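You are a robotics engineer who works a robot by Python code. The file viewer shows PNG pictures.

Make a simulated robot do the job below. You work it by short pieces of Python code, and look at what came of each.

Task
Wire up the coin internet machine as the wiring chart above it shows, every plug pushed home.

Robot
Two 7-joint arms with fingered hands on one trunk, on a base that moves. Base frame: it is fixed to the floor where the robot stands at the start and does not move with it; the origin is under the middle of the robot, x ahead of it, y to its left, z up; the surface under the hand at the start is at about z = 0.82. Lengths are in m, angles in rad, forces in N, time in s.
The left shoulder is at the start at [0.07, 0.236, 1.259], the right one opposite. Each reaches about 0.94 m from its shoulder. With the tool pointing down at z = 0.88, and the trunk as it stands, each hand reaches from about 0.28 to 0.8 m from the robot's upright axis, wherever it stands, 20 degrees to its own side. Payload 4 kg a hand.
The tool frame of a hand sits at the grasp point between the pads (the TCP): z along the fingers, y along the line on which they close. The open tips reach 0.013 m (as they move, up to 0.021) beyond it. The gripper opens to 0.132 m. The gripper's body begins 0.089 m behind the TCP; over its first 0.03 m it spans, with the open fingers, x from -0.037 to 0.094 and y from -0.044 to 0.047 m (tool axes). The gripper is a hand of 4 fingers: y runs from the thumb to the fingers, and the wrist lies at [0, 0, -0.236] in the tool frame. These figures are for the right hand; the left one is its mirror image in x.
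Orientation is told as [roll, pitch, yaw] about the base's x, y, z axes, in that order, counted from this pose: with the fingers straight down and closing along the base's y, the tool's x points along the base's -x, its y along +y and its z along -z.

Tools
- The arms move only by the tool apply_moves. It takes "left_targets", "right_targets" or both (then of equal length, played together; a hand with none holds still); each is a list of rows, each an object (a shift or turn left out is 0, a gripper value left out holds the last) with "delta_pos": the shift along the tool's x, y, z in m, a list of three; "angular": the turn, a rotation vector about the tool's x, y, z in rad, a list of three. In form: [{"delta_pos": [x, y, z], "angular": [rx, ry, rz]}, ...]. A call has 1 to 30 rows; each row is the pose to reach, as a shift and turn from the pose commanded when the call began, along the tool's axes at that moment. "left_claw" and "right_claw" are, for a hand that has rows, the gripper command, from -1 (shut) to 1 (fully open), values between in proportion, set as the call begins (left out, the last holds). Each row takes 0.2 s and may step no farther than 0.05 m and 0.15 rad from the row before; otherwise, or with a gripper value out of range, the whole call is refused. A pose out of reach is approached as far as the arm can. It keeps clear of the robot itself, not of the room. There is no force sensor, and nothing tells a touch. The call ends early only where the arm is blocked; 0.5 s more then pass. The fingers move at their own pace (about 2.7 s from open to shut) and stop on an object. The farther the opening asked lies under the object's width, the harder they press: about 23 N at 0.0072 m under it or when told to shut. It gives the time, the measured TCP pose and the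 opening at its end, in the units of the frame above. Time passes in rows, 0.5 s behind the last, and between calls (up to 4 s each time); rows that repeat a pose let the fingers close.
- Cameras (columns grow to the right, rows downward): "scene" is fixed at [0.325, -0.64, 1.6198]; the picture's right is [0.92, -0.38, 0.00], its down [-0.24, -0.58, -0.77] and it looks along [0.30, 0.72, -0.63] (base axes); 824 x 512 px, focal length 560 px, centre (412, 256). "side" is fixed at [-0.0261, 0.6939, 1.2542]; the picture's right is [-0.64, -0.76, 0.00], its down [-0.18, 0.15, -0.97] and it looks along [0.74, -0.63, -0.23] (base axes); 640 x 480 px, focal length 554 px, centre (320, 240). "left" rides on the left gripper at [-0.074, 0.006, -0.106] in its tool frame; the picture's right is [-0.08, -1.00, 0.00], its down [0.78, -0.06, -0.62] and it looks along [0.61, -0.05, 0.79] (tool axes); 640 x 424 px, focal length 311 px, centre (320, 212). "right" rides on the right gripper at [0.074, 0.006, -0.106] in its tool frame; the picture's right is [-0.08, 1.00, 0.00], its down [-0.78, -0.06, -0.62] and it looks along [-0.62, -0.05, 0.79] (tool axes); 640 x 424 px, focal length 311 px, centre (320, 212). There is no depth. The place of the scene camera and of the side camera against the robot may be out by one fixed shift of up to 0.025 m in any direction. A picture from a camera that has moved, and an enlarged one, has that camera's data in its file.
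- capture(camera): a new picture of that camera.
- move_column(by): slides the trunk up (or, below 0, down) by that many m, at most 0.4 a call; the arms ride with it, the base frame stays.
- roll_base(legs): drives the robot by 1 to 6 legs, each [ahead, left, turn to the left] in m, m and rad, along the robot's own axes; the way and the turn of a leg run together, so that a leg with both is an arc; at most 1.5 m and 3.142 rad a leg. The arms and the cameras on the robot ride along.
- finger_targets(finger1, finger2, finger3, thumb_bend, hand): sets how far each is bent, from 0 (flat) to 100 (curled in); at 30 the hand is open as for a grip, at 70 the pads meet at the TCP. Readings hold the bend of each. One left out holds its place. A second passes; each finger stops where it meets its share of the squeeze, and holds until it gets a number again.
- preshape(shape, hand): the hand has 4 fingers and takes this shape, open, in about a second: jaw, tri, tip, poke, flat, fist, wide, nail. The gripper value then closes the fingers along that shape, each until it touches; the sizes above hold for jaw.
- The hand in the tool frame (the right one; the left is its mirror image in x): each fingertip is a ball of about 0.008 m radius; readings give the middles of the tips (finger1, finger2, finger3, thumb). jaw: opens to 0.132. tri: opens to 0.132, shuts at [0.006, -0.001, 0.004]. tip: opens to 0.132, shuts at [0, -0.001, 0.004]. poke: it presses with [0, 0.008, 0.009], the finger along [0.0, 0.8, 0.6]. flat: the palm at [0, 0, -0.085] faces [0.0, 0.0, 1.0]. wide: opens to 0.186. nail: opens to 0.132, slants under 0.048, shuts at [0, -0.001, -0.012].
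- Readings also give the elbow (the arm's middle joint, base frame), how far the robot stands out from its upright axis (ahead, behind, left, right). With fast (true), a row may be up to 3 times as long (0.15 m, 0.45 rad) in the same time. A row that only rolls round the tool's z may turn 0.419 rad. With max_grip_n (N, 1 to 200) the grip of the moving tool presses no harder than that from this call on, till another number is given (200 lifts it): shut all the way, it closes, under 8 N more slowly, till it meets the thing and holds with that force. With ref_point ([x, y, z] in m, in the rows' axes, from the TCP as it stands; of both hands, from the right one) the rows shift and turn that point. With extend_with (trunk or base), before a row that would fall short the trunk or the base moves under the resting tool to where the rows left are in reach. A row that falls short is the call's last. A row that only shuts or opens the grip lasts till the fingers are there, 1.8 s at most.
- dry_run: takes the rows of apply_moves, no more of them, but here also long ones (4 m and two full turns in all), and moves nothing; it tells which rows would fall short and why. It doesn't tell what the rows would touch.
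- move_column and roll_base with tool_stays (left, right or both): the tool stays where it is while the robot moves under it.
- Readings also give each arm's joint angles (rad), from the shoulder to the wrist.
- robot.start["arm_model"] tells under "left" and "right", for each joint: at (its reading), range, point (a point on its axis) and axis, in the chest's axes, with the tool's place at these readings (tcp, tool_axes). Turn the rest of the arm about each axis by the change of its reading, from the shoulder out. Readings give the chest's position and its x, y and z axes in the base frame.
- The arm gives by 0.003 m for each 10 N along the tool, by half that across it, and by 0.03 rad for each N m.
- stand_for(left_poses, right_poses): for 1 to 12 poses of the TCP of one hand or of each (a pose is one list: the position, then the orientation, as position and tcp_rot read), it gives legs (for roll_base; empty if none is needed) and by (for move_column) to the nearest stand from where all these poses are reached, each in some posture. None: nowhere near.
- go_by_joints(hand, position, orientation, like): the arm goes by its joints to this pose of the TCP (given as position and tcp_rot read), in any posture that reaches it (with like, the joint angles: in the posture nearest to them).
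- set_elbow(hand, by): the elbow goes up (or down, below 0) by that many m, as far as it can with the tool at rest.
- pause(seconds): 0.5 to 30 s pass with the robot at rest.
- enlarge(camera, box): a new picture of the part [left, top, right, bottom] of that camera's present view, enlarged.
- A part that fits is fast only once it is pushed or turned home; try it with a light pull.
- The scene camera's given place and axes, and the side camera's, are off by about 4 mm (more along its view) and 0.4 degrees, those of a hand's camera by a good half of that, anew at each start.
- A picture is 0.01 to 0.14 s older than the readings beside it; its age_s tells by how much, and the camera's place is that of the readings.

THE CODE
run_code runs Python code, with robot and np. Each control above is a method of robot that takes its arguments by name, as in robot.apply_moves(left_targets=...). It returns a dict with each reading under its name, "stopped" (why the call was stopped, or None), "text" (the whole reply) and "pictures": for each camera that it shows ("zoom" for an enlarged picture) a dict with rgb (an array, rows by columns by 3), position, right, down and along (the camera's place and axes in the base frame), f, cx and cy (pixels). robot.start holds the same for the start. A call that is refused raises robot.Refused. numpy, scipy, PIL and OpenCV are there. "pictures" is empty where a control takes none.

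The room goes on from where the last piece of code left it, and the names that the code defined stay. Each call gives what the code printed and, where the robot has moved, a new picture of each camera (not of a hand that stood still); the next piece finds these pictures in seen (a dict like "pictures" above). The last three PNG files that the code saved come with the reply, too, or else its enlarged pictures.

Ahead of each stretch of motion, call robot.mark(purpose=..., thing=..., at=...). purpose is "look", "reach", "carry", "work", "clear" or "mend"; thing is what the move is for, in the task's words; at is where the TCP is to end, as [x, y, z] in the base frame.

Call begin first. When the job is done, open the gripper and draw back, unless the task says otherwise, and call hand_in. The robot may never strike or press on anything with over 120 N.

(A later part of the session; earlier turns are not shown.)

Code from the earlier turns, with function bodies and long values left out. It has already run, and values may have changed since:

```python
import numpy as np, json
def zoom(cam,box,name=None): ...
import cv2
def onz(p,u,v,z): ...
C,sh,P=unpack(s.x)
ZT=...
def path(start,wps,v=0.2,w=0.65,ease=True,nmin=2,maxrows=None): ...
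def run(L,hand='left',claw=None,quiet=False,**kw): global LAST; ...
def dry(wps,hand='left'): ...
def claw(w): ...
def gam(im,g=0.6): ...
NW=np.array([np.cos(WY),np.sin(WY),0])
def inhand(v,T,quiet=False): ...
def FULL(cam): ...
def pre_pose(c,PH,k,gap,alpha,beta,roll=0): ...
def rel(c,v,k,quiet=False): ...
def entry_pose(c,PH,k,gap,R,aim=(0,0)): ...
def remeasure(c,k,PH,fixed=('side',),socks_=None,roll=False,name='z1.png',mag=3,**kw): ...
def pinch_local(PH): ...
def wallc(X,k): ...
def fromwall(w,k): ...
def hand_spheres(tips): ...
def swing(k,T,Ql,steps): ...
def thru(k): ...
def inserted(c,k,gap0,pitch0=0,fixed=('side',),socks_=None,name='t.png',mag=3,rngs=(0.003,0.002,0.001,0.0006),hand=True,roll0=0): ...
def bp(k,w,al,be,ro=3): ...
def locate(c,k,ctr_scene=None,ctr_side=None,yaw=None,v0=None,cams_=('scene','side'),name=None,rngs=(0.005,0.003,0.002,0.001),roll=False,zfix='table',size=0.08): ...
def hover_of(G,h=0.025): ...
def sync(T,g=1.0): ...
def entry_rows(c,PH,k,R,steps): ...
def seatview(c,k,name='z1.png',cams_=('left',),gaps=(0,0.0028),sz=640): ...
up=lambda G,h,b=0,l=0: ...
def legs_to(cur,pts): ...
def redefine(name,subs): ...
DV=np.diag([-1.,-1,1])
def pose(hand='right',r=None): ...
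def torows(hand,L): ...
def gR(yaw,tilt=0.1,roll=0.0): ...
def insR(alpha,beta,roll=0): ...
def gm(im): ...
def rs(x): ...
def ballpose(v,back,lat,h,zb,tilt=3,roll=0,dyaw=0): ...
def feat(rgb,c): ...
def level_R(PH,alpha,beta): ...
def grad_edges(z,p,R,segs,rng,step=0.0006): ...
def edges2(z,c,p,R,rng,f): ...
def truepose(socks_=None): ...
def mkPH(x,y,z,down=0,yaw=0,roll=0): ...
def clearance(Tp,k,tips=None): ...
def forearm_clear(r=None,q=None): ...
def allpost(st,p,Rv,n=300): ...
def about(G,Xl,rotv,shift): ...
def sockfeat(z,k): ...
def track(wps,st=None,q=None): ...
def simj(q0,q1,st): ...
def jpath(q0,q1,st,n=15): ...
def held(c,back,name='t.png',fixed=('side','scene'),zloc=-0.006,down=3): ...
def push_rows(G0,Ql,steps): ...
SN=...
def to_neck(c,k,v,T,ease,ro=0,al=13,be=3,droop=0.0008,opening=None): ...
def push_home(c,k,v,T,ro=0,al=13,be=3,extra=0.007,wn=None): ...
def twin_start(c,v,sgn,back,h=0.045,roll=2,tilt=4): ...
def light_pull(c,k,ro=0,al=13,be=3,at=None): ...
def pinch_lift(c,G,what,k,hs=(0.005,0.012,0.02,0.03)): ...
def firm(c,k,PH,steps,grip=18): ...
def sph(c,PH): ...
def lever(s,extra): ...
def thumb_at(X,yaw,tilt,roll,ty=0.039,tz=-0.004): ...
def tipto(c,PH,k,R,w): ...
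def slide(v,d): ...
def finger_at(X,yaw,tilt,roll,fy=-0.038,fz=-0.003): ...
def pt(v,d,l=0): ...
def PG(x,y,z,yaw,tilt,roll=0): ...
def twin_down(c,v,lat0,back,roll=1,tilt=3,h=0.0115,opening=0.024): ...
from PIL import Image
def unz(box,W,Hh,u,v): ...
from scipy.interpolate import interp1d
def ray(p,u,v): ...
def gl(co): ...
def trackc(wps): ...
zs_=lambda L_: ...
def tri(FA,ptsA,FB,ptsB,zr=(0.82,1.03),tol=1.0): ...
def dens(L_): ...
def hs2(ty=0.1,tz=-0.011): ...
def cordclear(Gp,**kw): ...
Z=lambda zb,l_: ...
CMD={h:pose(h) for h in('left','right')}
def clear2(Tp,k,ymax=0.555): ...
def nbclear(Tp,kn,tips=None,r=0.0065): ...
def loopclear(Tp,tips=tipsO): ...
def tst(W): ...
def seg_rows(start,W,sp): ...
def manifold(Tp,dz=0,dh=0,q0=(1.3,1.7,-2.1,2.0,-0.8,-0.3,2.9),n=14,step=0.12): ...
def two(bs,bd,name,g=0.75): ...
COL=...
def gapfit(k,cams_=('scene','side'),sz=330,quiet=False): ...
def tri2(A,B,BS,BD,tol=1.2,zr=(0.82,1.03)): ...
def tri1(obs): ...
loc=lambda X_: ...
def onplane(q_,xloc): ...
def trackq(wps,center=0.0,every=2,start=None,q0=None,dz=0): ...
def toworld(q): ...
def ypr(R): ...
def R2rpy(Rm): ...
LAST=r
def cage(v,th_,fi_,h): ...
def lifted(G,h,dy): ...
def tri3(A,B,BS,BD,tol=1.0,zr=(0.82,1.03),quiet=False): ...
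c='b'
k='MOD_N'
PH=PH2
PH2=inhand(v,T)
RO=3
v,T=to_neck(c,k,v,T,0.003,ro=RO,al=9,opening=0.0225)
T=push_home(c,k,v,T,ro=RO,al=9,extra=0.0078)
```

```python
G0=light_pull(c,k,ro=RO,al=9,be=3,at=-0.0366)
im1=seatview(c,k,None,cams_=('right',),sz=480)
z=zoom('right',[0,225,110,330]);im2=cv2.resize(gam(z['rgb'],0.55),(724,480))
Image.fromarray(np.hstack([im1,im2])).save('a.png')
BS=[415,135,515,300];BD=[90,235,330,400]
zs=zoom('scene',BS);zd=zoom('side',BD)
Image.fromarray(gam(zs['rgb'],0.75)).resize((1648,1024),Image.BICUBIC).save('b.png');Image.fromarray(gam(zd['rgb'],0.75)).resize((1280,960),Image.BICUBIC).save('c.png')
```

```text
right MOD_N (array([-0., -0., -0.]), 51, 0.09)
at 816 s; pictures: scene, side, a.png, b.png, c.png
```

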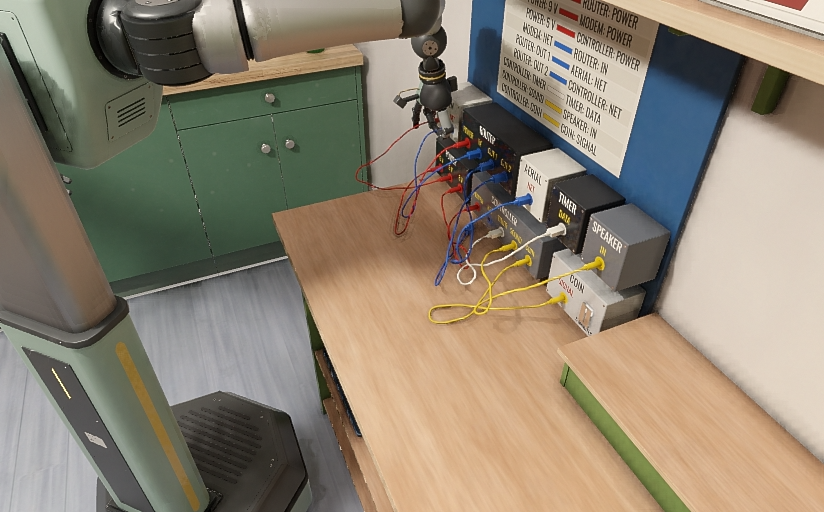

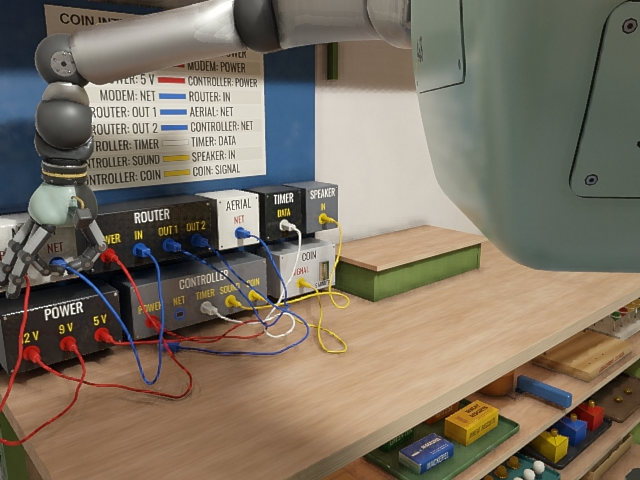

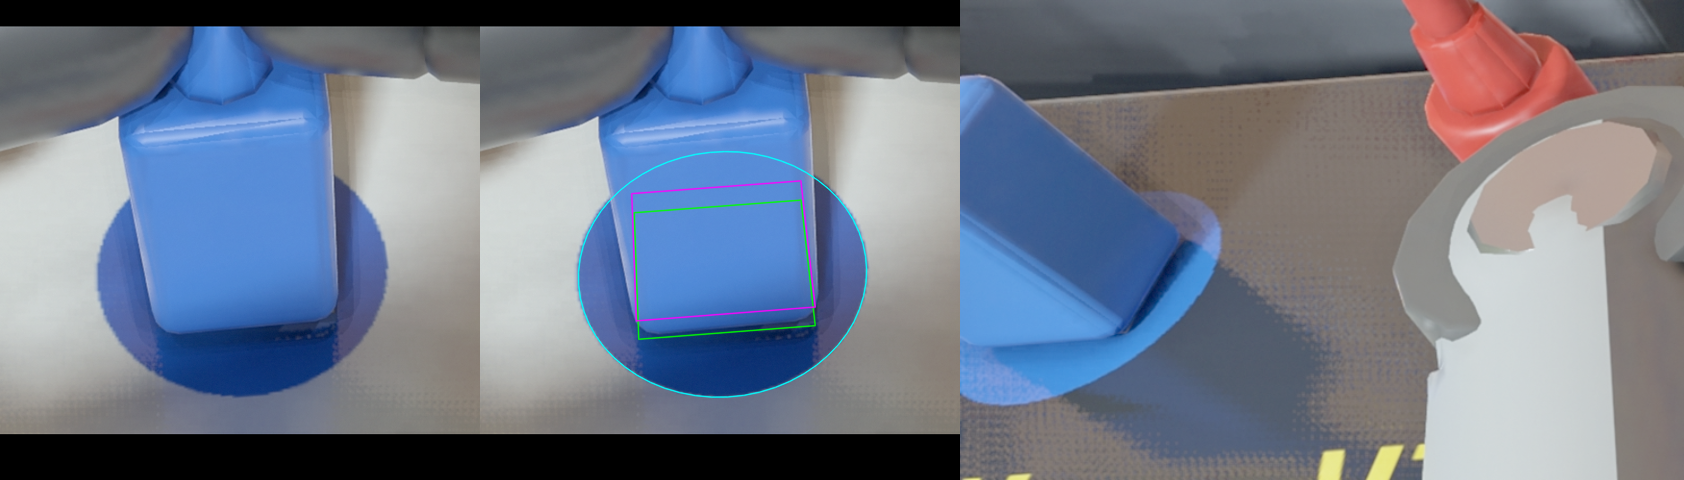

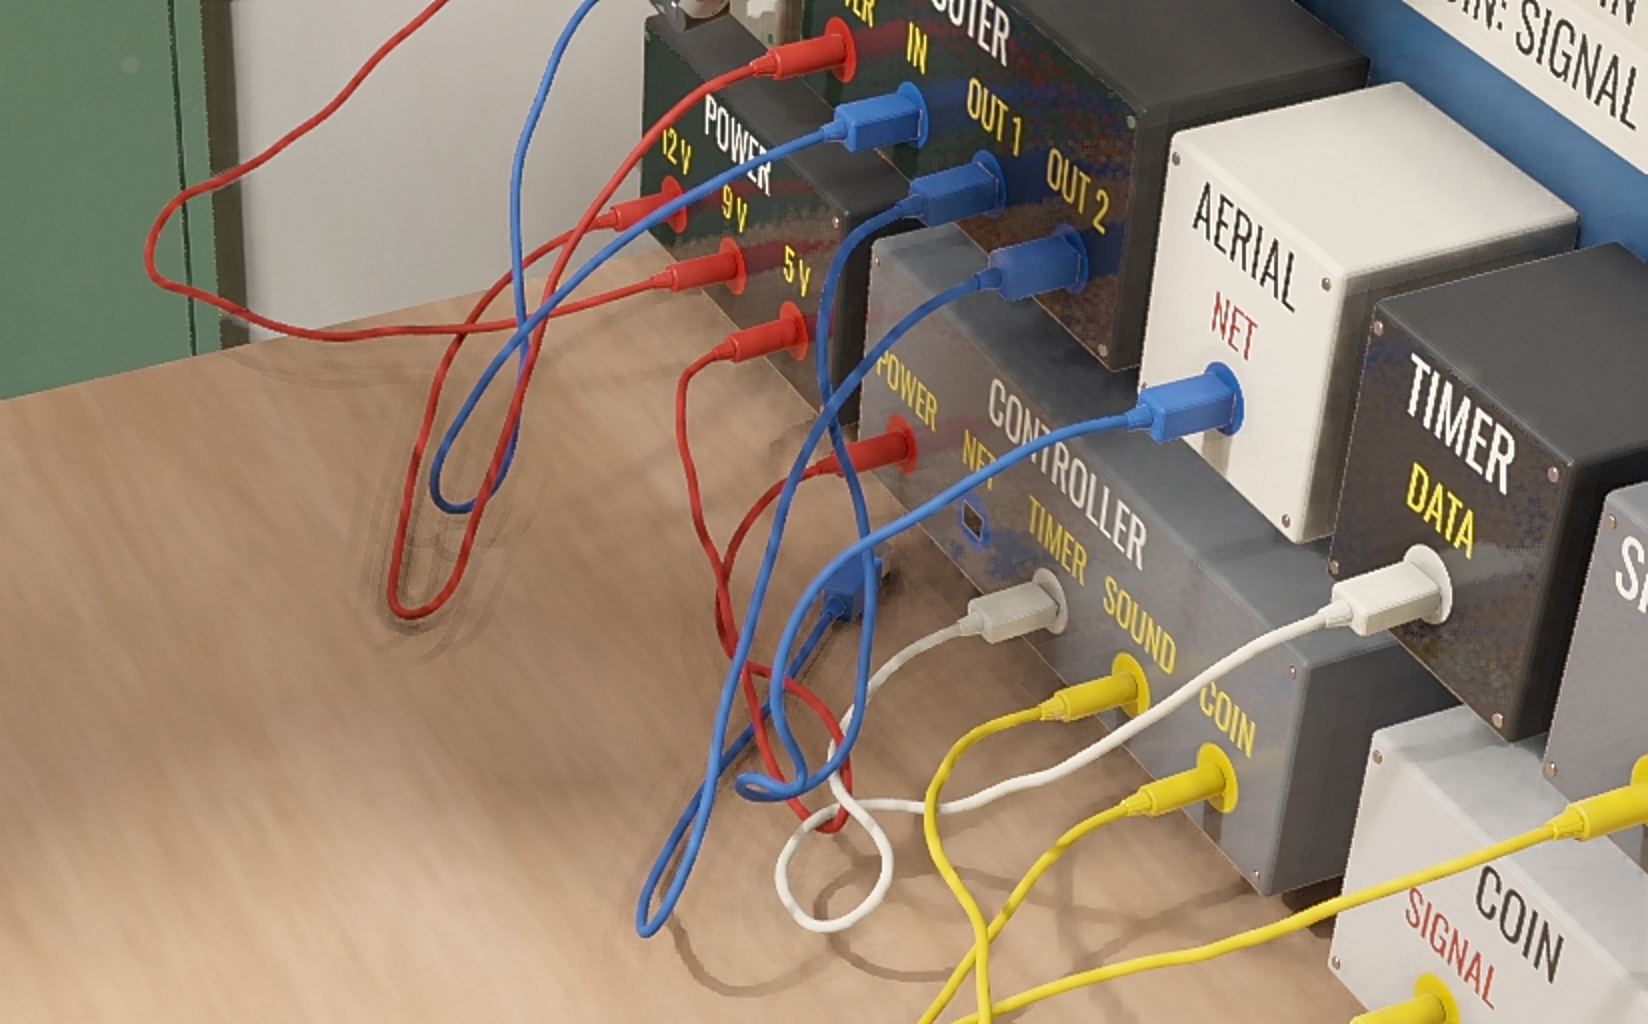

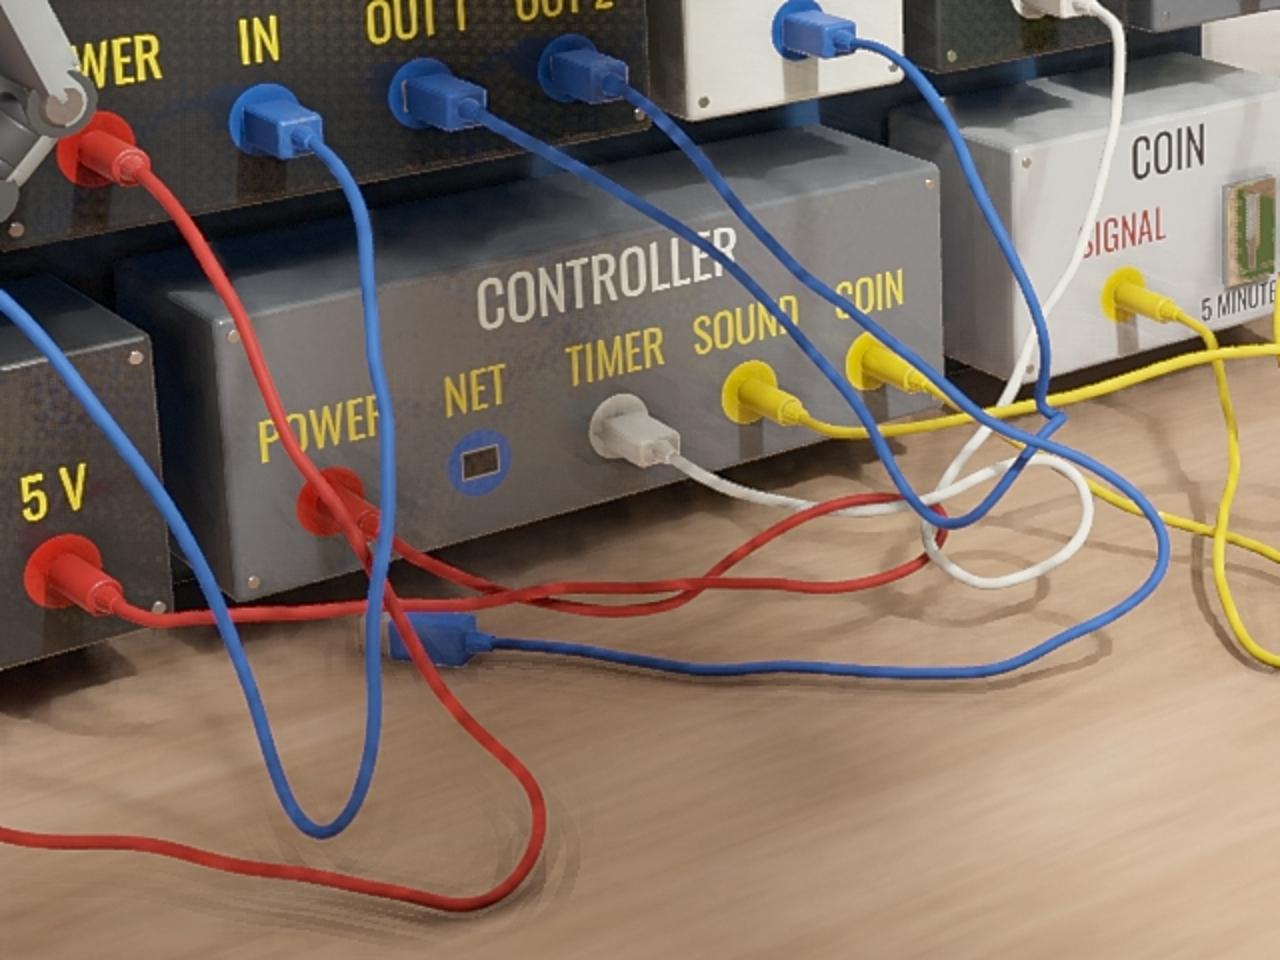

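```python
fs=FULL('scene');fd=FULL('side')
print('RT_IN..MOD_N')
tri3([(810,138),(750,165),(680,203),(610,250),(550,300),(500,360),(460,420),(438,465),(436,495),(455,510),(490,490),(515,440),(524,350),(517,260),(517,170),(540,90),(570,25)],
     [(315,140),(345,175),(365,230),(370,310),(382,400),(388,480),(380,580),(374,680),(370,760),(352,810),(325,833),(295,812),(268,760),(248,690),(220,610),(170,515),(100,420),(40,335),(0,295)],BS,BD)
print('RT_P..P12')
tri3([(745,70),(690,105),(630,165),(580,235),(545,310),(522,390),(495,470),(472,540),(450,590),(415,615),(393,595),(400,530),(418,440),(455,345),(510,275),(580,230)],
     [(142,175),(180,220),(215,280),(245,340),(280,425),(325,495),(365,555),(400,620),(440,690),(490,745),(530,785),(540,830),(515,880),(470,905),(400,893),(300,872),(200,857),(130,843),(0,835)],BS,BD)
```

```text
RT_IN..MOD_N
(810, 138) [[0.831, 0.325, 1.007]]
(750, 165) [[0.808, 0.326, 1.0], [0.848, 0.406, 0.951]]
(680, 203) [[0.784, 0.332, 0.987], [0.819, 0.405, 0.941]]
(610, 250) [[0.761, 0.342, 0.967], [0.788, 0.402, 0.928]]
(550, 300) [[0.741, 0.349, 0.947], [0.762, 0.4, 0.913]]
(500, 360) [[0.724, 0.358, 0.92], [0.741, 0.399, 0.892]]
(460, 420) [[0.712, 0.368, 0.89], [0.724, 0.398, 0.869]]
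(438, 465) [[0.705, 0.374, 0.868], [0.714, 0.396, 0.852]]
(436, 495) [[0.706, 0.379, 0.851], [0.71, 0.389, 0.843]]
(455, 510) [[0.716, 0.384, 0.838]]
(490, 490) [[0.724, 0.367, 0.856], [0.732, 0.388, 0.841]]
(515, 440) [[0.731, 0.36, 0.881], [0.744, 0.391, 0.859]]
(524, 350) [[0.732, 0.353, 0.925], [0.75, 0.397, 0.895]]
(517, 260) [[0.73, 0.354, 0.964], [0.752, 0.408, 0.929]]
(517, 170) [[0.73, 0.355, 1.0], [0.758, 0.423, 0.959]]
(540, 90) [[0.74, 0.359, 1.028], [0.772, 0.434, 0.984]]
(570, 25) []
RT_P..P12
(745, 70) [[0.831, 0.381, 1.007]]
(690, 105) [[0.808, 0.378, 0.998]]
(630, 165) [[0.784, 0.377, 0.979]]
(580, 235) [[0.763, 0.374, 0.956]]
(545, 310) [[0.747, 0.368, 0.931]]
(522, 390) [[0.733, 0.358, 0.905], [0.773, 0.454, 0.837]]
(495, 470) [[0.719, 0.35, 0.878], [0.745, 0.415, 0.83]]
(472, 540) [[0.705, 0.339, 0.856], [0.723, 0.385, 0.821]]
(450, 590) [[0.693, 0.332, 0.841]]
(415, 615) [[0.683, 0.342, 0.825]]
(393, 595) [[0.674, 0.342, 0.837], [0.681, 0.361, 0.823]]
(400, 530) [[0.679, 0.346, 0.863], [0.694, 0.387, 0.832]]
(418, 440) [[0.693, 0.361, 0.89], [0.717, 0.425, 0.845]]
(455, 345) [[0.711, 0.37, 0.923]]
(510, 275) [[0.736, 0.376, 0.944]]
(580, 230) [[0.764, 0.375, 0.957]]
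at 816 s; pictures: none, as the robot has not moved
```

```python
def dense(Pts,step=0.004):
    Pts=np.array(Pts,float);s=np.r_[0,np.cumsum(np.linalg.norm(np.diff(Pts,axis=0),axis=1))];return interp1d(s,Pts,axis=0)(np.linspace(0,s[-1],int(s[-1]/step)+2))
CORD={
'B1':[[0.836,0.325,1.007],[0.808,0.326,1.0],[0.784,0.332,0.987],[0.761,0.342,0.967],[0.741,0.349,0.947],[0.724,0.358,0.92],[0.712,0.368,0.89],[0.705,0.374,0.868],[0.706,0.379,0.851],[0.716,0.384,0.838],[0.732,0.388,0.841],[0.744,0.391,0.859],[0.75,0.397,0.895],[0.752,0.408,0.929],[0.758,0.423,0.959],[0.772,0.434,0.984],[0.80,0.45,1.001],[0.833,0.46,1.007]],
'R1':[[0.835,0.381,1.007],[0.808,0.378,0.998],[0.784,0.377,0.979],[0.763,0.374,0.956],[0.747,0.368,0.931],[0.733,0.358,0.905],[0.719,0.35,0.878],[0.705,0.339,0.856],[0.693,0.332,0.841],[0.683,0.342,0.825],[0.681,0.361,0.823],[0.694,0.387,0.832],[0.717,0.425,0.845],[0.76,0.475,0.858],[0.83,0.512,0.872]],
'R5':[[0.833,0.399,0.873],[0.819,0.393,0.871],[0.804,0.366,0.869],[0.791,0.331,0.867],[0.782,0.299,0.864],[0.776,0.27,0.861],[0.767,0.237,0.857],[0.757,0.198,0.849],[0.755,0.169,0.844],[0.76,0.148,0.845],[0.763,0.143,0.856],[0.77,0.158,0.865],[0.774,0.183,0.868],[0.766,0.201,0.871],[0.764,0.234,0.86],[0.778,0.273,0.855],[0.796,0.295,0.863],[0.815,0.309,0.87],[0.837,0.313,0.872]],
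'W':[[0.839,0.203,0.872],[0.82,0.201,0.87],[0.802,0.193,0.865],[0.784,0.177,0.862],[0.77,0.164,0.862],[0.767,0.141,0.859],[0.764,0.115,0.857],[0.745,0.10,0.85],[0.73,0.115,0.85],[0.757,0.137,0.863]],
'B2':[[0.837,0.27,1.007],[0.816,0.263,1.002],[0.801,0.248,0.99],[0.79,0.227,0.973],[0.787,0.206,0.954],[0.789,0.188,0.932],[0.783,0.172,0.911],[0.773,0.156,0.883],[0.762,0.152,0.867],[0.746,0.151,0.862],[0.729,0.155,0.871],[0.718,0.133,0.891],[0.728,0.118,0.90],[0.725,0.123,0.921],[0.728,0.129,0.948],[0.744,0.131,0.968],[0.766,0.127,0.984],[0.79,0.122,1.0],[0.84,0.121,1.007]],
'B3up':[[0.839,0.216,1.007],[0.813,0.213,0.999],[0.789,0.208,0.982],[0.767,0.198,0.962],[0.746,0.178,0.938],[0.726,0.158,0.916],[0.708,0.134,0.897],[0.694,0.117,0.883],[0.681,0.108,0.867],[0.678,0.116,0.85],[0.686,0.141,0.838]],
'B3low':[[0.686,0.141,0.838],[0.709,0.174,0.827],[0.737,0.201,0.826],[0.764,0.226,0.824],[0.798,0.254,0.825],[0.823,0.275,0.827]]}
CD={n_:(dense(p_),0.002) for n_,p_ in CORD.items()}
CD['plugs']=(np.array([P[k_]-NW*d for k_ in COL if k_!='C_N' for d in np.linspace(0.004,0.03,6)]),0.008)
def hand_model(op,curl=False):
    """capsule chains in my tool frame (x ahead, y to the thumb, z down)"""
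    xs=[0.0,0.027,0.06,0.132]
    ip=lambda A:np.array([np.interp(op,xs,np.array(A)[:,i]) for i in range(2)])
    tt=ip([[0.012,-0.013],[0.022,-0.013],[0.039,-0.004],[0.0765,0.0035]]);td=ip([[0.032,-0.018],[0.042,-0.02],[0.053,-0.019],[0.074,-0.018]]);tp=ip([[0.054,-0.046],[0.058,-0.049],[0.060,-0.049],[0.060,-0.048]])
    sp=[[0.078,0.004],[0.069,-0.015],[0.052,-0.046]] if op<0.008 else ([[0.085,0.0],[0.074,-0.018],[0.056,-0.047]] if op<0.018 else [[0.103,-0.012],[0.087,-0.029],[0.063,-0.053]])
    if curl: sp=[[0.008,0.005],[0.022,-0.011],[0.036,-0.043]]
    ch={'thumb':([[0,*tt],[0,*td],[0,*tp],[0,0.033,-0.088]],0.0105),'f2':([[0,-tt[0]+0.002,tt[1]+0.001],[0,-td[0]+0.003,td[1]+0.002],[0,-tp[0]+0.003,tp[1]],[0,-0.033,-0.085]],0.009)}
    for nm,x_ in(('front',0.023),('rear',-0.023)): ch[nm]=([[x_,-a,b] for a,b in sp]+[[x_,-0.033,-0.085]],0.009)
    ch['palm']=([[0,0.016,-0.115],[0,-0.016,-0.115]],0.033);ch['block']=([[0.03,-0.002,-0.096],[0.03,-0.002,-0.112]],0.009)
    ch['wrist']=([[0,0,-0.13],[0,0,-0.175]],0.032);ch['ball']=([[0,0,-0.21],[0,0,-0.236]],0.043);ch['cam']=([[-0.03,-0.006,-0.115],[-0.08,-0.006,-0.11]],0.014)
    return {n_:(dense(p_),r_) for n_,(p_,r_) in ch.items()}
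def cclear(Tp,HM,skip=(),top=3):
    out=[]
    for hn,(Hp,hr) in HM.items():
        X_=Tp[0]+Hp@Tp[1].T
        for cn,(Cp,cr) in CD.items():
            if cn in skip: continue
            out.append((int(round((np.linalg.norm(X_[:,None]-Cp[None],axis=2).min()-hr-cr)*1e3)),hn,cn))
    return sorted(out)[:top]
HO=hand_model(0.132)
TH=lambda x,y,h,yaw,tilt=2,roll=4:thumb_at([x,y,ZT+h],yaw,tilt,roll,ty=0.0765,tz=0.0035)
G1=up(G0,0.02,0.011)
W=[PG(0.76,0.455,1.045,10,8,7),PG(0.67,0.40,1.02,24,6,7),PG(0.635,0.30,0.95,40,4,5),TH(0.705,0.205,0.062,48),TH(0.732,0.188,0.033,48)]
HK=TH(0.7385,0.1825,0.0093,48)
DR=[TH(0.705,0.21,0.0093,52),TH(0.655,0.236,0.0093,66),TH(0.61,0.243,0.0093,80)]
for i,p_ in enumerate(path(G1,W)): print(i,np.round(p_[0],3),cclear(p_,hand_model(min(0.132,0.027+0.0098*max(0,i-1)))))
print('hook',cclear(HK,HO,top=6))
for p_ in DR: print(np.round(p_[0],3),cclear(p_,HO,skip=('B3low',)))
trackq(W+[HK]+DR+[TH(0.57,0.21,0.0093,90)],0,every=3,start=G1)
```

```text
0 [0.811 0.461 1.024] [(23, 'thumb', 'B1'), (26, 'thumb', 'plugs'), (31, 'f2', 'plugs')]
1 [0.785 0.459 1.039] [(40, 'thumb', 'B1'), (51, 'f2', 'B1'), (53, 'thumb', 'plugs')]
2 [0.752 0.453 1.045] [(56, 'thumb', 'B1'), (71, 'f2', 'B1'), (71, 'thumb', 'R1')]
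3 [0.715 0.438 1.039] [(68, 'thumb', 'B1'), (79, 'thumb', 'R1'), (86, 'f2', 'B1')]
4 [0.683 0.415 1.028] [(83, 'thumb', 'B1'), (86, 'thumb', 'R1'), (104, 'f2', 'B1')]
5 [0.664 0.39  1.015] [(76, 'thumb', 'B1'), (89, 'thumb', 'R1'), (117, 'f2', 'B1')]
6 [0.649 0.36  0.997] [(75, 'thumb', 'B1'), (96, 'thumb', 'R1'), (123, 'f2', 'B1')]
7 [0.639 0.328 0.974] [(86, 'thumb', 'B1'), (104, 'thumb', 'R1'), (112, 'thumb', 'B3up')]
8 [0.635 0.299 0.949] [(89, 'thumb', 'B3up'), (103, 'thumb', 'B1'), (104, 'thumb', 'B2')]
9 [0.639 0.275 0.92 ] [(64, 'thumb', 'B3up'), (84, 'thumb', 'R5'), (86, 'thumb', 'B2')]
10 [0.649 0.255 0.89 ] [(44, 'thumb', 'B3up'), (51, 'thumb', 'B2'), (53, 'thumb', 'B3low')]
11 [0.665 0.243 0.87 ] [(25, 'thumb', 'B3low'), (28, 'thumb', 'B2'), (28, 'thumb', 'R5')]
12 [0.675 0.239 0.862] [(13, 'thumb', 'R5'), (15, 'thumb', 'B3low'), (21, 'thumb', 'B2')]
hook [(2, 'thumb', 'B3low'), (6, 'thumb', 'R5'), (19, 'thumb', 'B2'), (27, 'thumb', 'W'), (28, 'palm', 'B3up'), (29, 'thumb', 'B3up')]
[0.645 0.257 0.838] [(42, 'thumb', 'R5'), (51, 'thumb', 'B2'), (59, 'thumb', 'B3up')]
[0.585 0.267 0.838] [(87, 'thumb', 'B3up'), (92, 'thumb', 'R1'), (97, 'thumb', 'R5')]
[0.535 0.256 0.838] [(110, 'thumb', 'R1'), (115, 'thumb', 'B3up'), (138, 'thumb', 'B2')]
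0 [0.81  0.461 1.024] [ 1.7   0.92 -1.89  1.4  -1.26 -0.    1.19] 0.21 0.095
3 [0.713 0.436 1.038] [ 1.74  1.13 -1.85  1.84 -1.28 -0.03  1.22] 0.19 0.11
6 [0.648 0.356 0.994] [ 1.69  1.36 -1.92  2.1  -1.23 -0.1   0.96] 0.24 0.15
9 [0.641 0.27  0.913] [ 1.55  1.5  -2.04  2.03 -1.05 -0.17  0.49] 0.42 0.181
12 [0.67  0.242 0.838] [ 1.42  1.4  -2.14  1.8  -0.82 -0.11  0.26] 0.42 0.178
15 [0.573 0.266 0.838] [ 1.39  1.38 -2.18  2.05 -0.81 -0.3   0.12] 0.38 0.179
18 [0.503 0.223 0.838] [ 1.34  1.48 -2.26  2.22 -0.75 -0.45 -0.22] 0.29 0.193
19 [0.494 0.21  0.838] [ 1.32  1.52 -2.28  2.24 -0.73 -0.47 -0.29] 0.27 0.198
at 816 s; pictures: none, as the robot has not moved
```

```python
W=[PG(0.76,0.455,1.045,10,8,7),PG(0.67,0.40,1.02,24,6,7),PG(0.635,0.30,0.95,40,4,5),TH(0.705,0.205,0.062,48),TH(0.7355,0.185,0.034,48)]
t_=dry([G1]+W+[HK]+DR);print(t_[:50]);assert t_.startswith('every')
robot.mark(purpose='clear',thing='blue plug in %s socket'%SN['MOD_N'],at=G1[0].tolist())
run([G0]*2+[up(G0,0.008,0.003),G1],claw=claw(0.027),max_grip_n=200,quiet=True)
robot.mark(purpose='mend',thing='cord of the blue plug that was pulled out of CONTROLLER NET',at=W[-1][0].tolist())
run(path(CMD['right'],W,v=0.17),claw=1)
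T=truepose();tips=np.array(LAST['right_fingertips'])@DV;print(np.round(T[0]+tips@T[1].T,4),np.round((T[0]-CMD['right'][0])*1e3,1))
two([410,215,490,295],[190,290,330,395],'a.png')
ims=[gapfit(k_,sz=330)[1] for k_ in ('MOD_N','MOD_P')];Image.fromarray(np.hstack(ims)).save('b.png')
```

```text
every row is in reach
right fingertips at the last
t 821.9 stopped None | pos [0.6784 0.2365 0.8644] err mm [-0.5  0.7  1.5] rot err [ 0.0043  0.003  -0.0011] | grip 0.1318 q [1.353, 1.489, -1.976, 1.829, -0.913, -0.103, 0.251] chest z 1.3638
[[0.5881 0.2861 0.8831]
 [0.6243 0.2863 0.8639]
 [0.6203 0.3193 0.8823]
 [0.7346 0.1851 0.854 ]] [-0.2  0.1  1.1]
MOD_N  gap 1.74  off (l,u) -0.21 0.51 nose-up -2.2 left 0.4 roll -1.3 [(12, 0.05), (33, 0.07)]
MOD_P  gap -3.70  off (l,u) 0.02 -0.03 nose-up -0.9 left 0.6 roll -0.0 [(12, 0.08)]
at 822 s; pictures: scene, right, side, a.png, b.png
```

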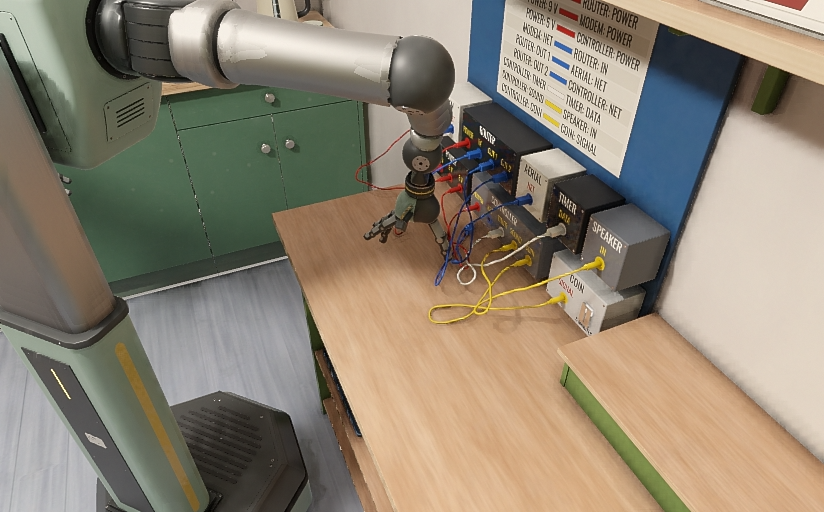

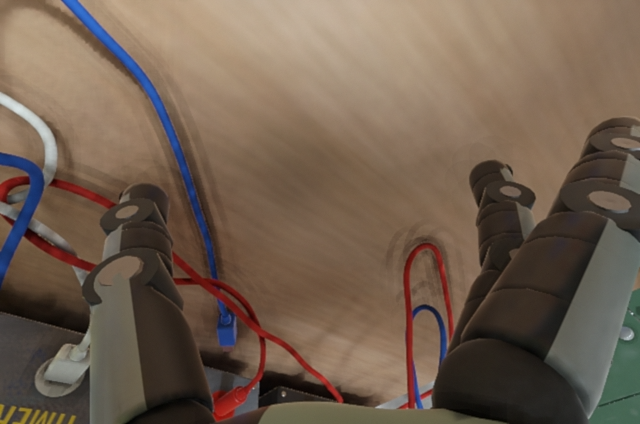

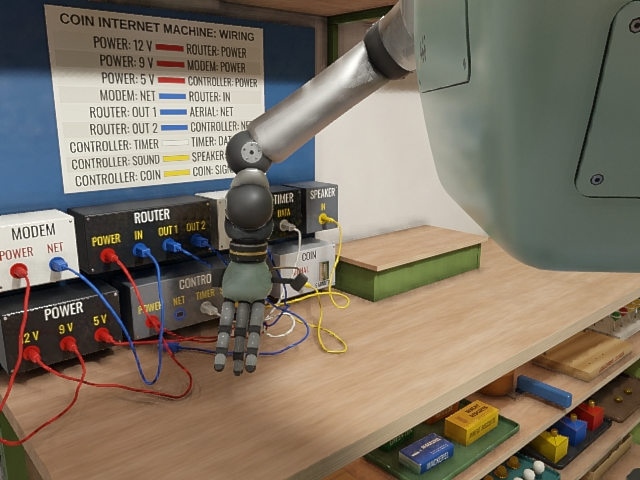

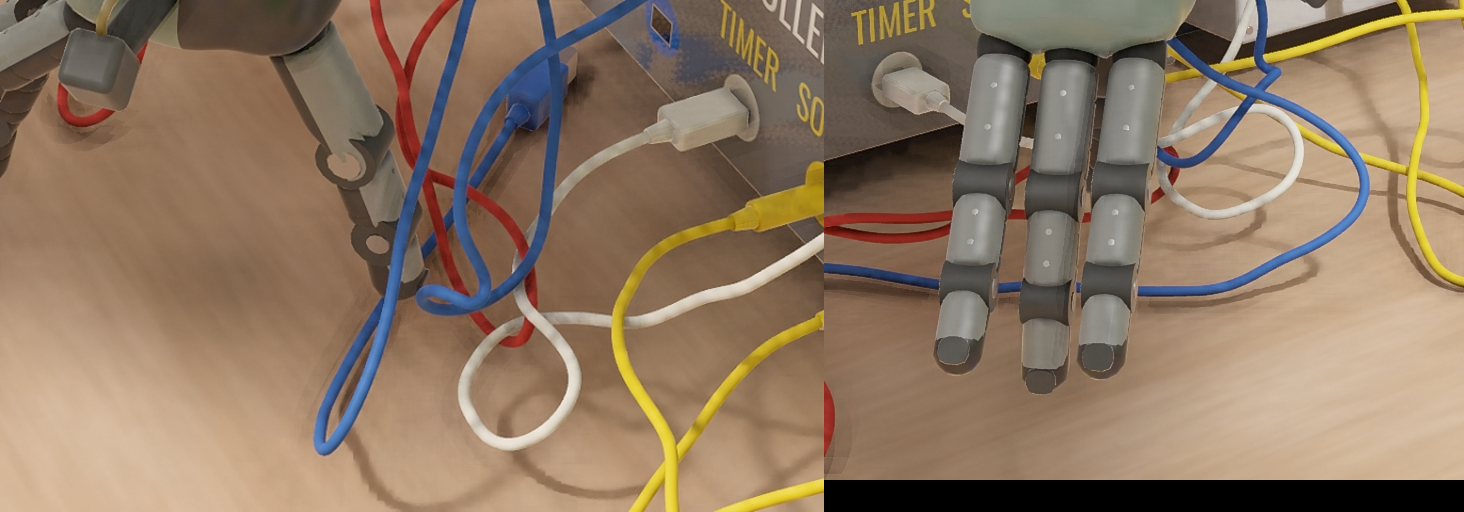

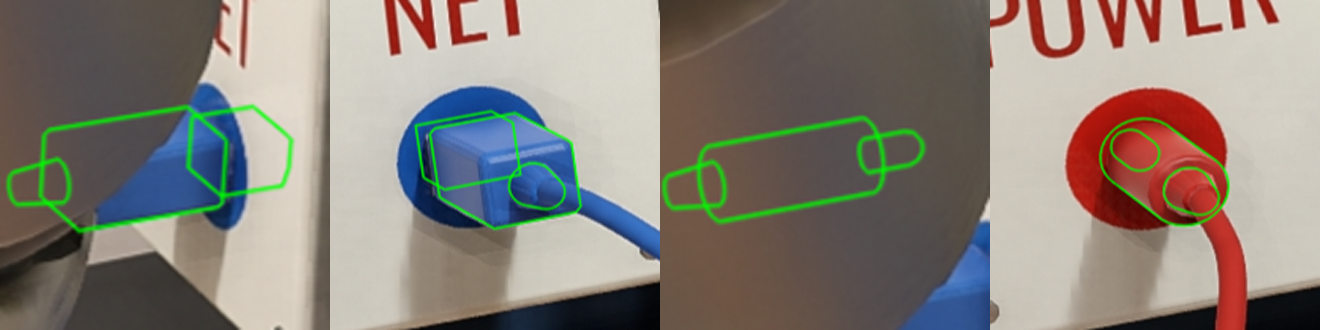

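```python
import inspect
s=robot.capture(camera='scene')['pictures']['scene'];d=robot.capture(camera='side')['pictures']['side'];r=robot.capture(camera='right')['pictures']['right']
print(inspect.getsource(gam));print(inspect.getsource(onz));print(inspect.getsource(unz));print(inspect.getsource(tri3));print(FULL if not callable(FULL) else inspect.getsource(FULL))
Image.fromarray(gam(s['rgb'],0.75)).save('a.png');Image.fromarray(gam(d['rgb'],0.75)).save('b.png');Image.fromarray(gam(r['rgb'],0.75)).save('c.png')
```

```text
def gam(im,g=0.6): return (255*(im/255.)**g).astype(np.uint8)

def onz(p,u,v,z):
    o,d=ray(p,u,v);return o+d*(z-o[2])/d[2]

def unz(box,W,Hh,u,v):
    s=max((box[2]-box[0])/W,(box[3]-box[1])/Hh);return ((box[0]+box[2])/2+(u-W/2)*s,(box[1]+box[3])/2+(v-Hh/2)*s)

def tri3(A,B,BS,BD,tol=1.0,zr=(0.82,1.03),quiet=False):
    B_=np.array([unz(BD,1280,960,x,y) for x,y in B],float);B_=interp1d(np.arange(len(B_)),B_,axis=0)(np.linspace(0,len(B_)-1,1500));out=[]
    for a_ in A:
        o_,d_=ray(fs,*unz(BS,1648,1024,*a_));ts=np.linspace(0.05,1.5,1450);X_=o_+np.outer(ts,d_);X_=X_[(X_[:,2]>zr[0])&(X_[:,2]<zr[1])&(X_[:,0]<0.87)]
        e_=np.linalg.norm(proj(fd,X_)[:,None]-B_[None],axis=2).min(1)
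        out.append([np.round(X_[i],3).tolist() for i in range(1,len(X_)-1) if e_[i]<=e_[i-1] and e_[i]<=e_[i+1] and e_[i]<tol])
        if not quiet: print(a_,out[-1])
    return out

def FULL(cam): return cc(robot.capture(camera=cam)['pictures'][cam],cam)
at 822 s; pictures: a.png, b.png, c.png
```

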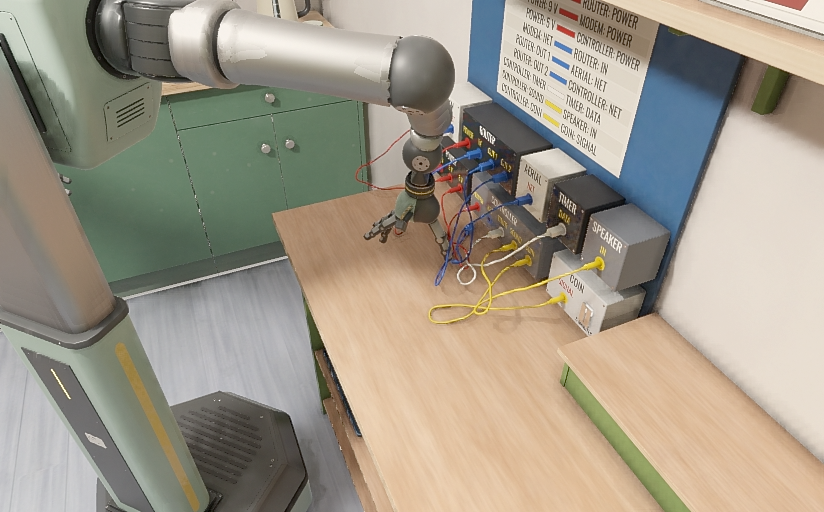

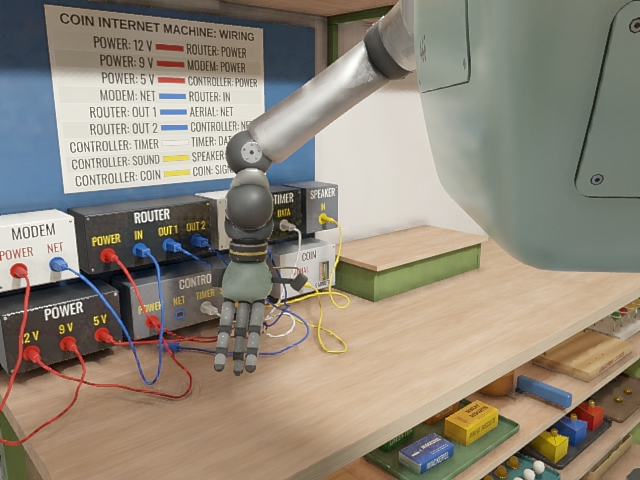

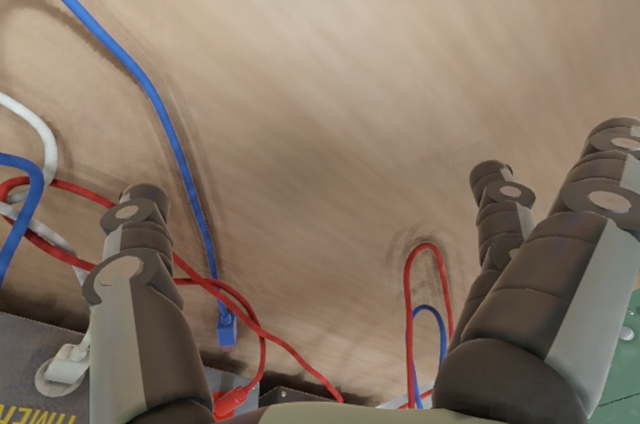

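```python
HK=TH(0.7385,0.1825,0.0093,48)
DR=[TH(0.705,0.21,0.0093,52),TH(0.655,0.236,0.0093,66),TH(0.61,0.243,0.0093,80)]
print(dry([HK]+DR))
robot.mark(purpose='mend',thing='blue lead from ROUTER OUT 2, drawn out from under the red cord',at=DR[1][0].tolist())
L=path(CMD['right'],[HK],v=0.05)+path(HK,DR[:2],v=0.07,w=0.4)
r=run(L)
print(LAST['right_fingertips'])
two([380,150,540,310],[100,250,320,400],'a.png')
Image.fromarray(gam(robot.capture(camera='right')['pictures']['right']['rgb'],0.75)).save('c.png')
```

```text
every row is in reach
right fingertips at the last pose, as now bent (base frame): [[0.43, 0.252, 0.858], [0.46, 0.271, 0.839], [0.44, 0.297, 0.857], [0.608, 0.245, 0.83]]
t 825.4 stopped None | pos [0.5843 0.2679 0.8391] err mm [-1.2  1.1  0.9] rot err [-0.0037 -0.0014 -0.0046] | grip 0.1318 q [1.316, 1.41, -2.091, 2.035, -0.82, -0.295, 0.145] chest z 1.3649
[[0.0232, 0.102, -0.0123], [-0.0006, 0.0739, 0.0057], [-0.023, 0.1003, -0.01], [0.0004, -0.0761, 0.0043]]
at 825 s; pictures: scene, right, side, a.png, c.png
```

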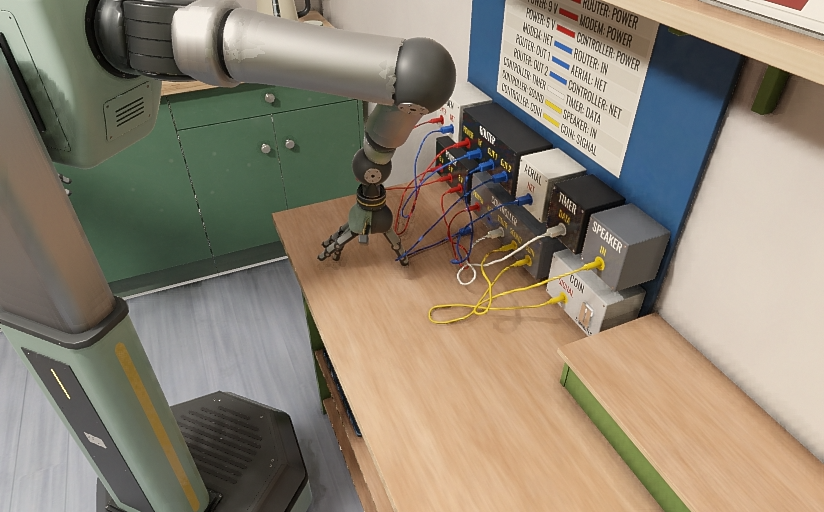

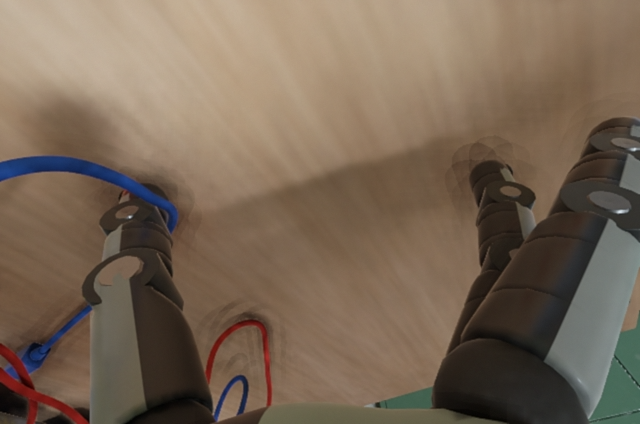

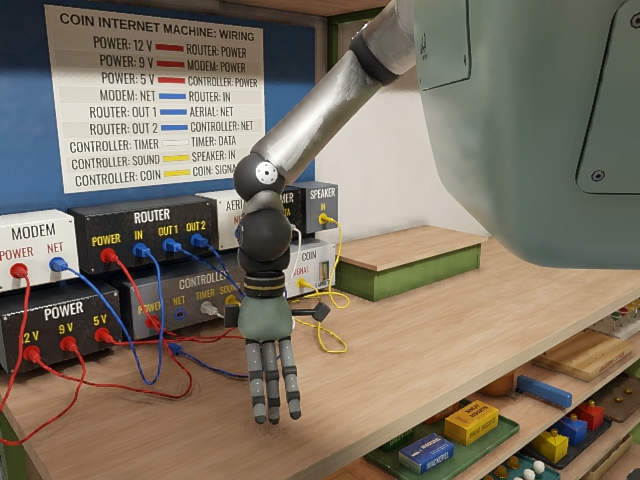

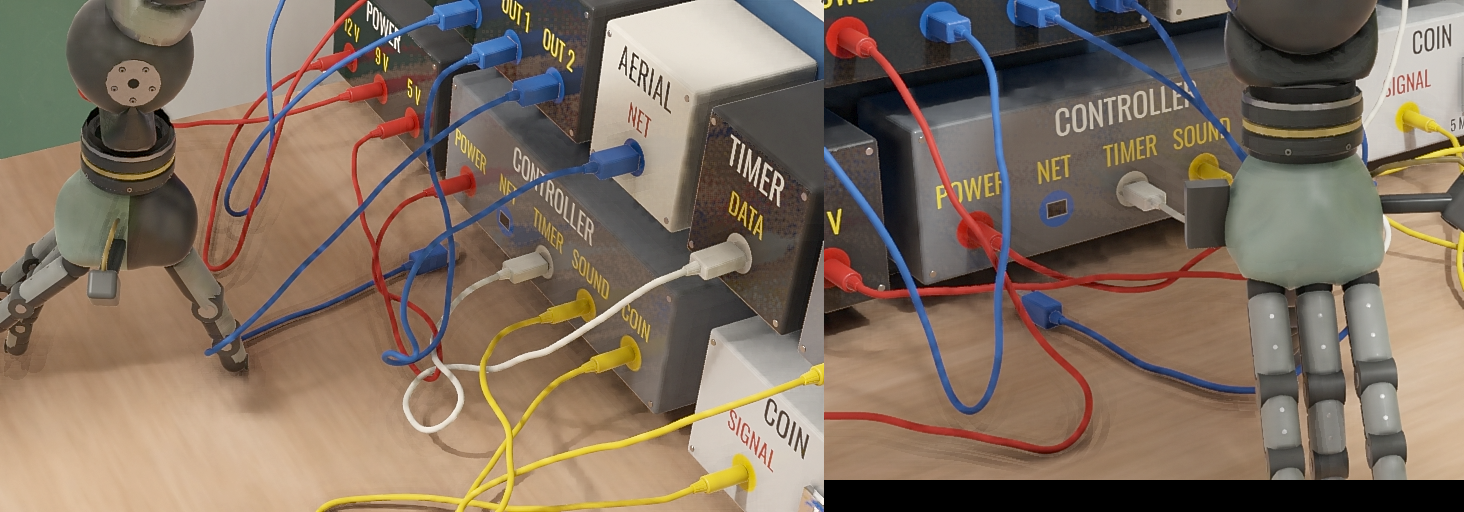

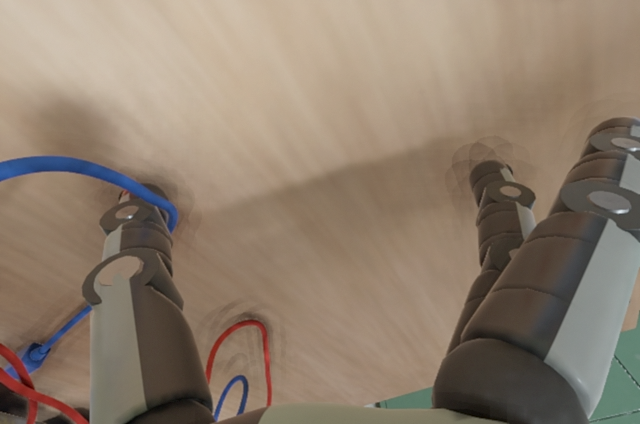

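```python
fs=FULL('scene');fd=FULL('side')
print(onz(fs,*unz([380,150,540,310],824,512,410,266),0.827), onz(fd,*unz([100,250,320,400],640,480,1058-824,320),0.827))
print(onz(fs,*unz([380,150,540,310],824,512,445,252),0.827))
DR2=[TH(0.625,0.241,0.0093,75)]
print(dry(DR2))
robot.mark(purpose='mend',thing='blue lead from ROUTER OUT 2, drawn out from under the red cord',at=DR2[0][0].tolist())
r=run(path(CMD['right'],DR2,v=0.05,w=0.4))
zs,zd=two([380,150,540,310],[100,250,320,400],'a.png')
Image.fromarray(gam(robot.capture(camera='right')['pictures']['right']['rgb'],0.75)).save('c.png')
```

```text
[0.8149 0.289  0.827 ] [0.8116 0.2904 0.827 ]
[0.8467 0.2949 0.827 ]
every row is in reach
right fingertips at the last pose, as now bent (base frame): [[0.446, 0.266, 0.858], [0.478, 0.282, 0.84], [0.46, 0.31, 0.857], [0.623, 0.243, 0.83]]
t 826.9 stopped None | pos [0.5502 0.2622 0.8388] err mm [-1.3  1.6  0.6] rot err [ 0.0049  0.0019 -0.0014] | grip 0.1318 q [1.285, 1.424, -2.105, 2.115, -0.805, -0.354, 0.021] chest z 1.3649
at 827 s; pictures: scene, right, side, a.png, c.png
```

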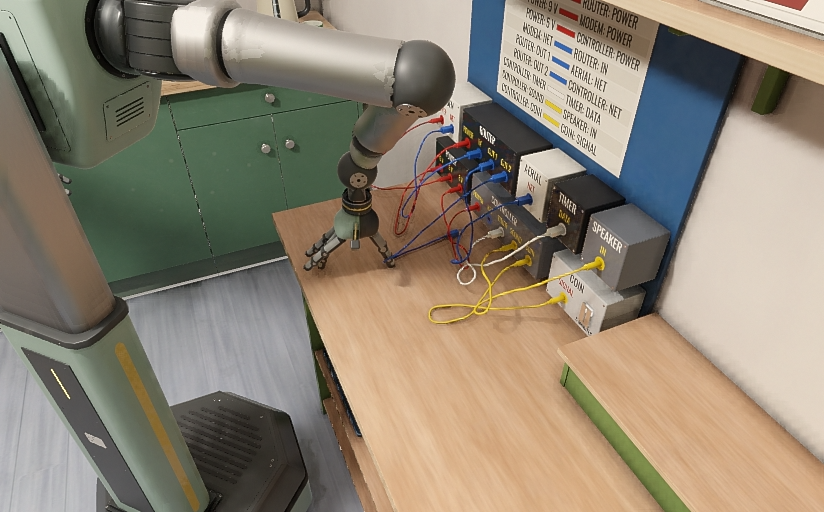

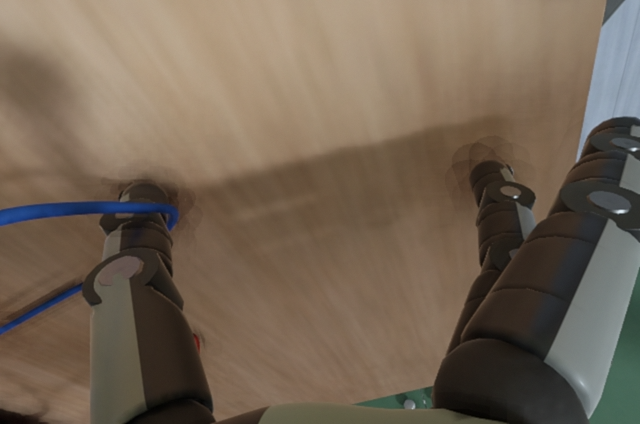

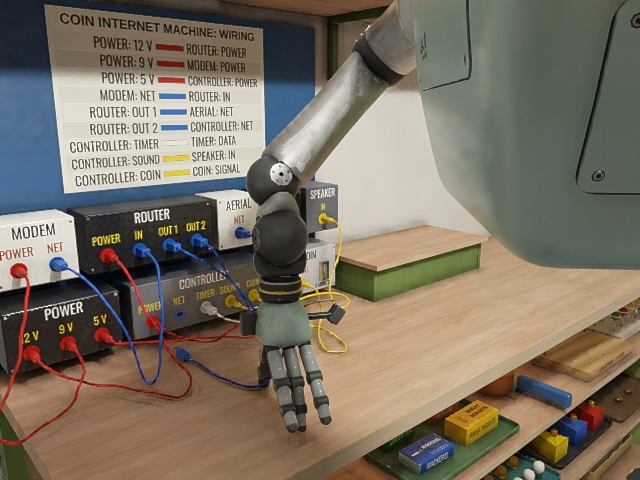

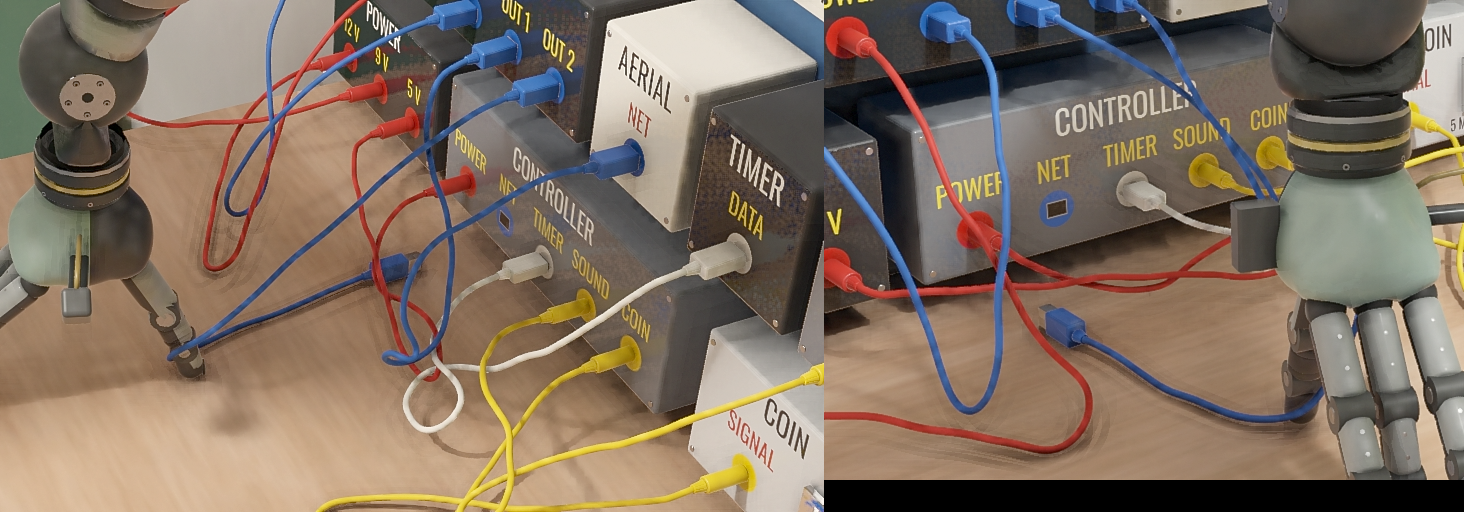

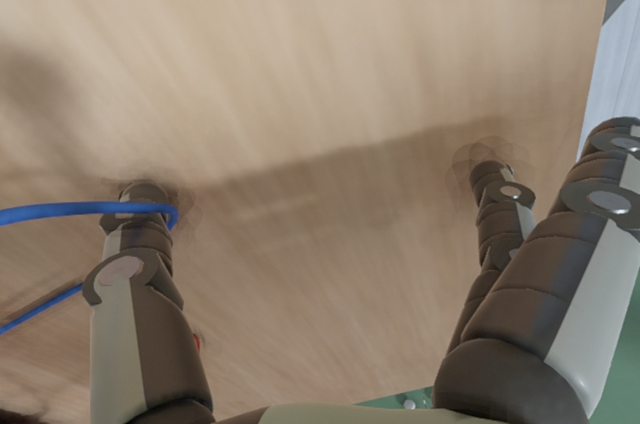

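```python
fs=FULL('scene');fd=FULL('side')
print(onz(fd,*unz([100,250,320,400],640,480,1083-824,338),0.827),LAST['right_fingertips'][3],LAST['right_bend'])
DR2=[TH(0.595,0.241,0.0093,80)]
print(dry(DR2))
robot.mark(purpose='mend',thing='blue lead from ROUTER OUT 2, drawn out from under the red cord',at=DR2[0][0].tolist())
r=run(path(CMD['right'],DR2,v=0.04,w=0.4))
print(LAST['right_fingertips'][3],LAST['right_bend'])
zs,zd=two([380,150,540,310],[100,250,320,400],'a.png')
```

```text
[0.7794 0.2902 0.827 ] [0.0004, -0.0761, 0.0043] [1.0, 30.0, 2.0, 28.0]
every row is in reach
right fingertips at the last pose, as now bent (base frame): [[0.415, 0.25, 0.858], [0.446, 0.269, 0.84], [0.424, 0.295, 0.857], [0.593, 0.243, 0.83]]
t 828.8 stopped None | pos [0.5174 0.2547 0.8396] err mm [-2.7  0.6  1.4] rot err [-0.0012  0.0034 -0.0067] | grip 0.1315 q [1.25, 1.428, -2.119, 2.19, -0.792, -0.428, -0.024] chest z 1.3649
[0.0, -0.0765, 0.0036] [1.0, 30.0, 2.0, 30.0]
at 829 s; pictures: scene, right, side, a.png
```

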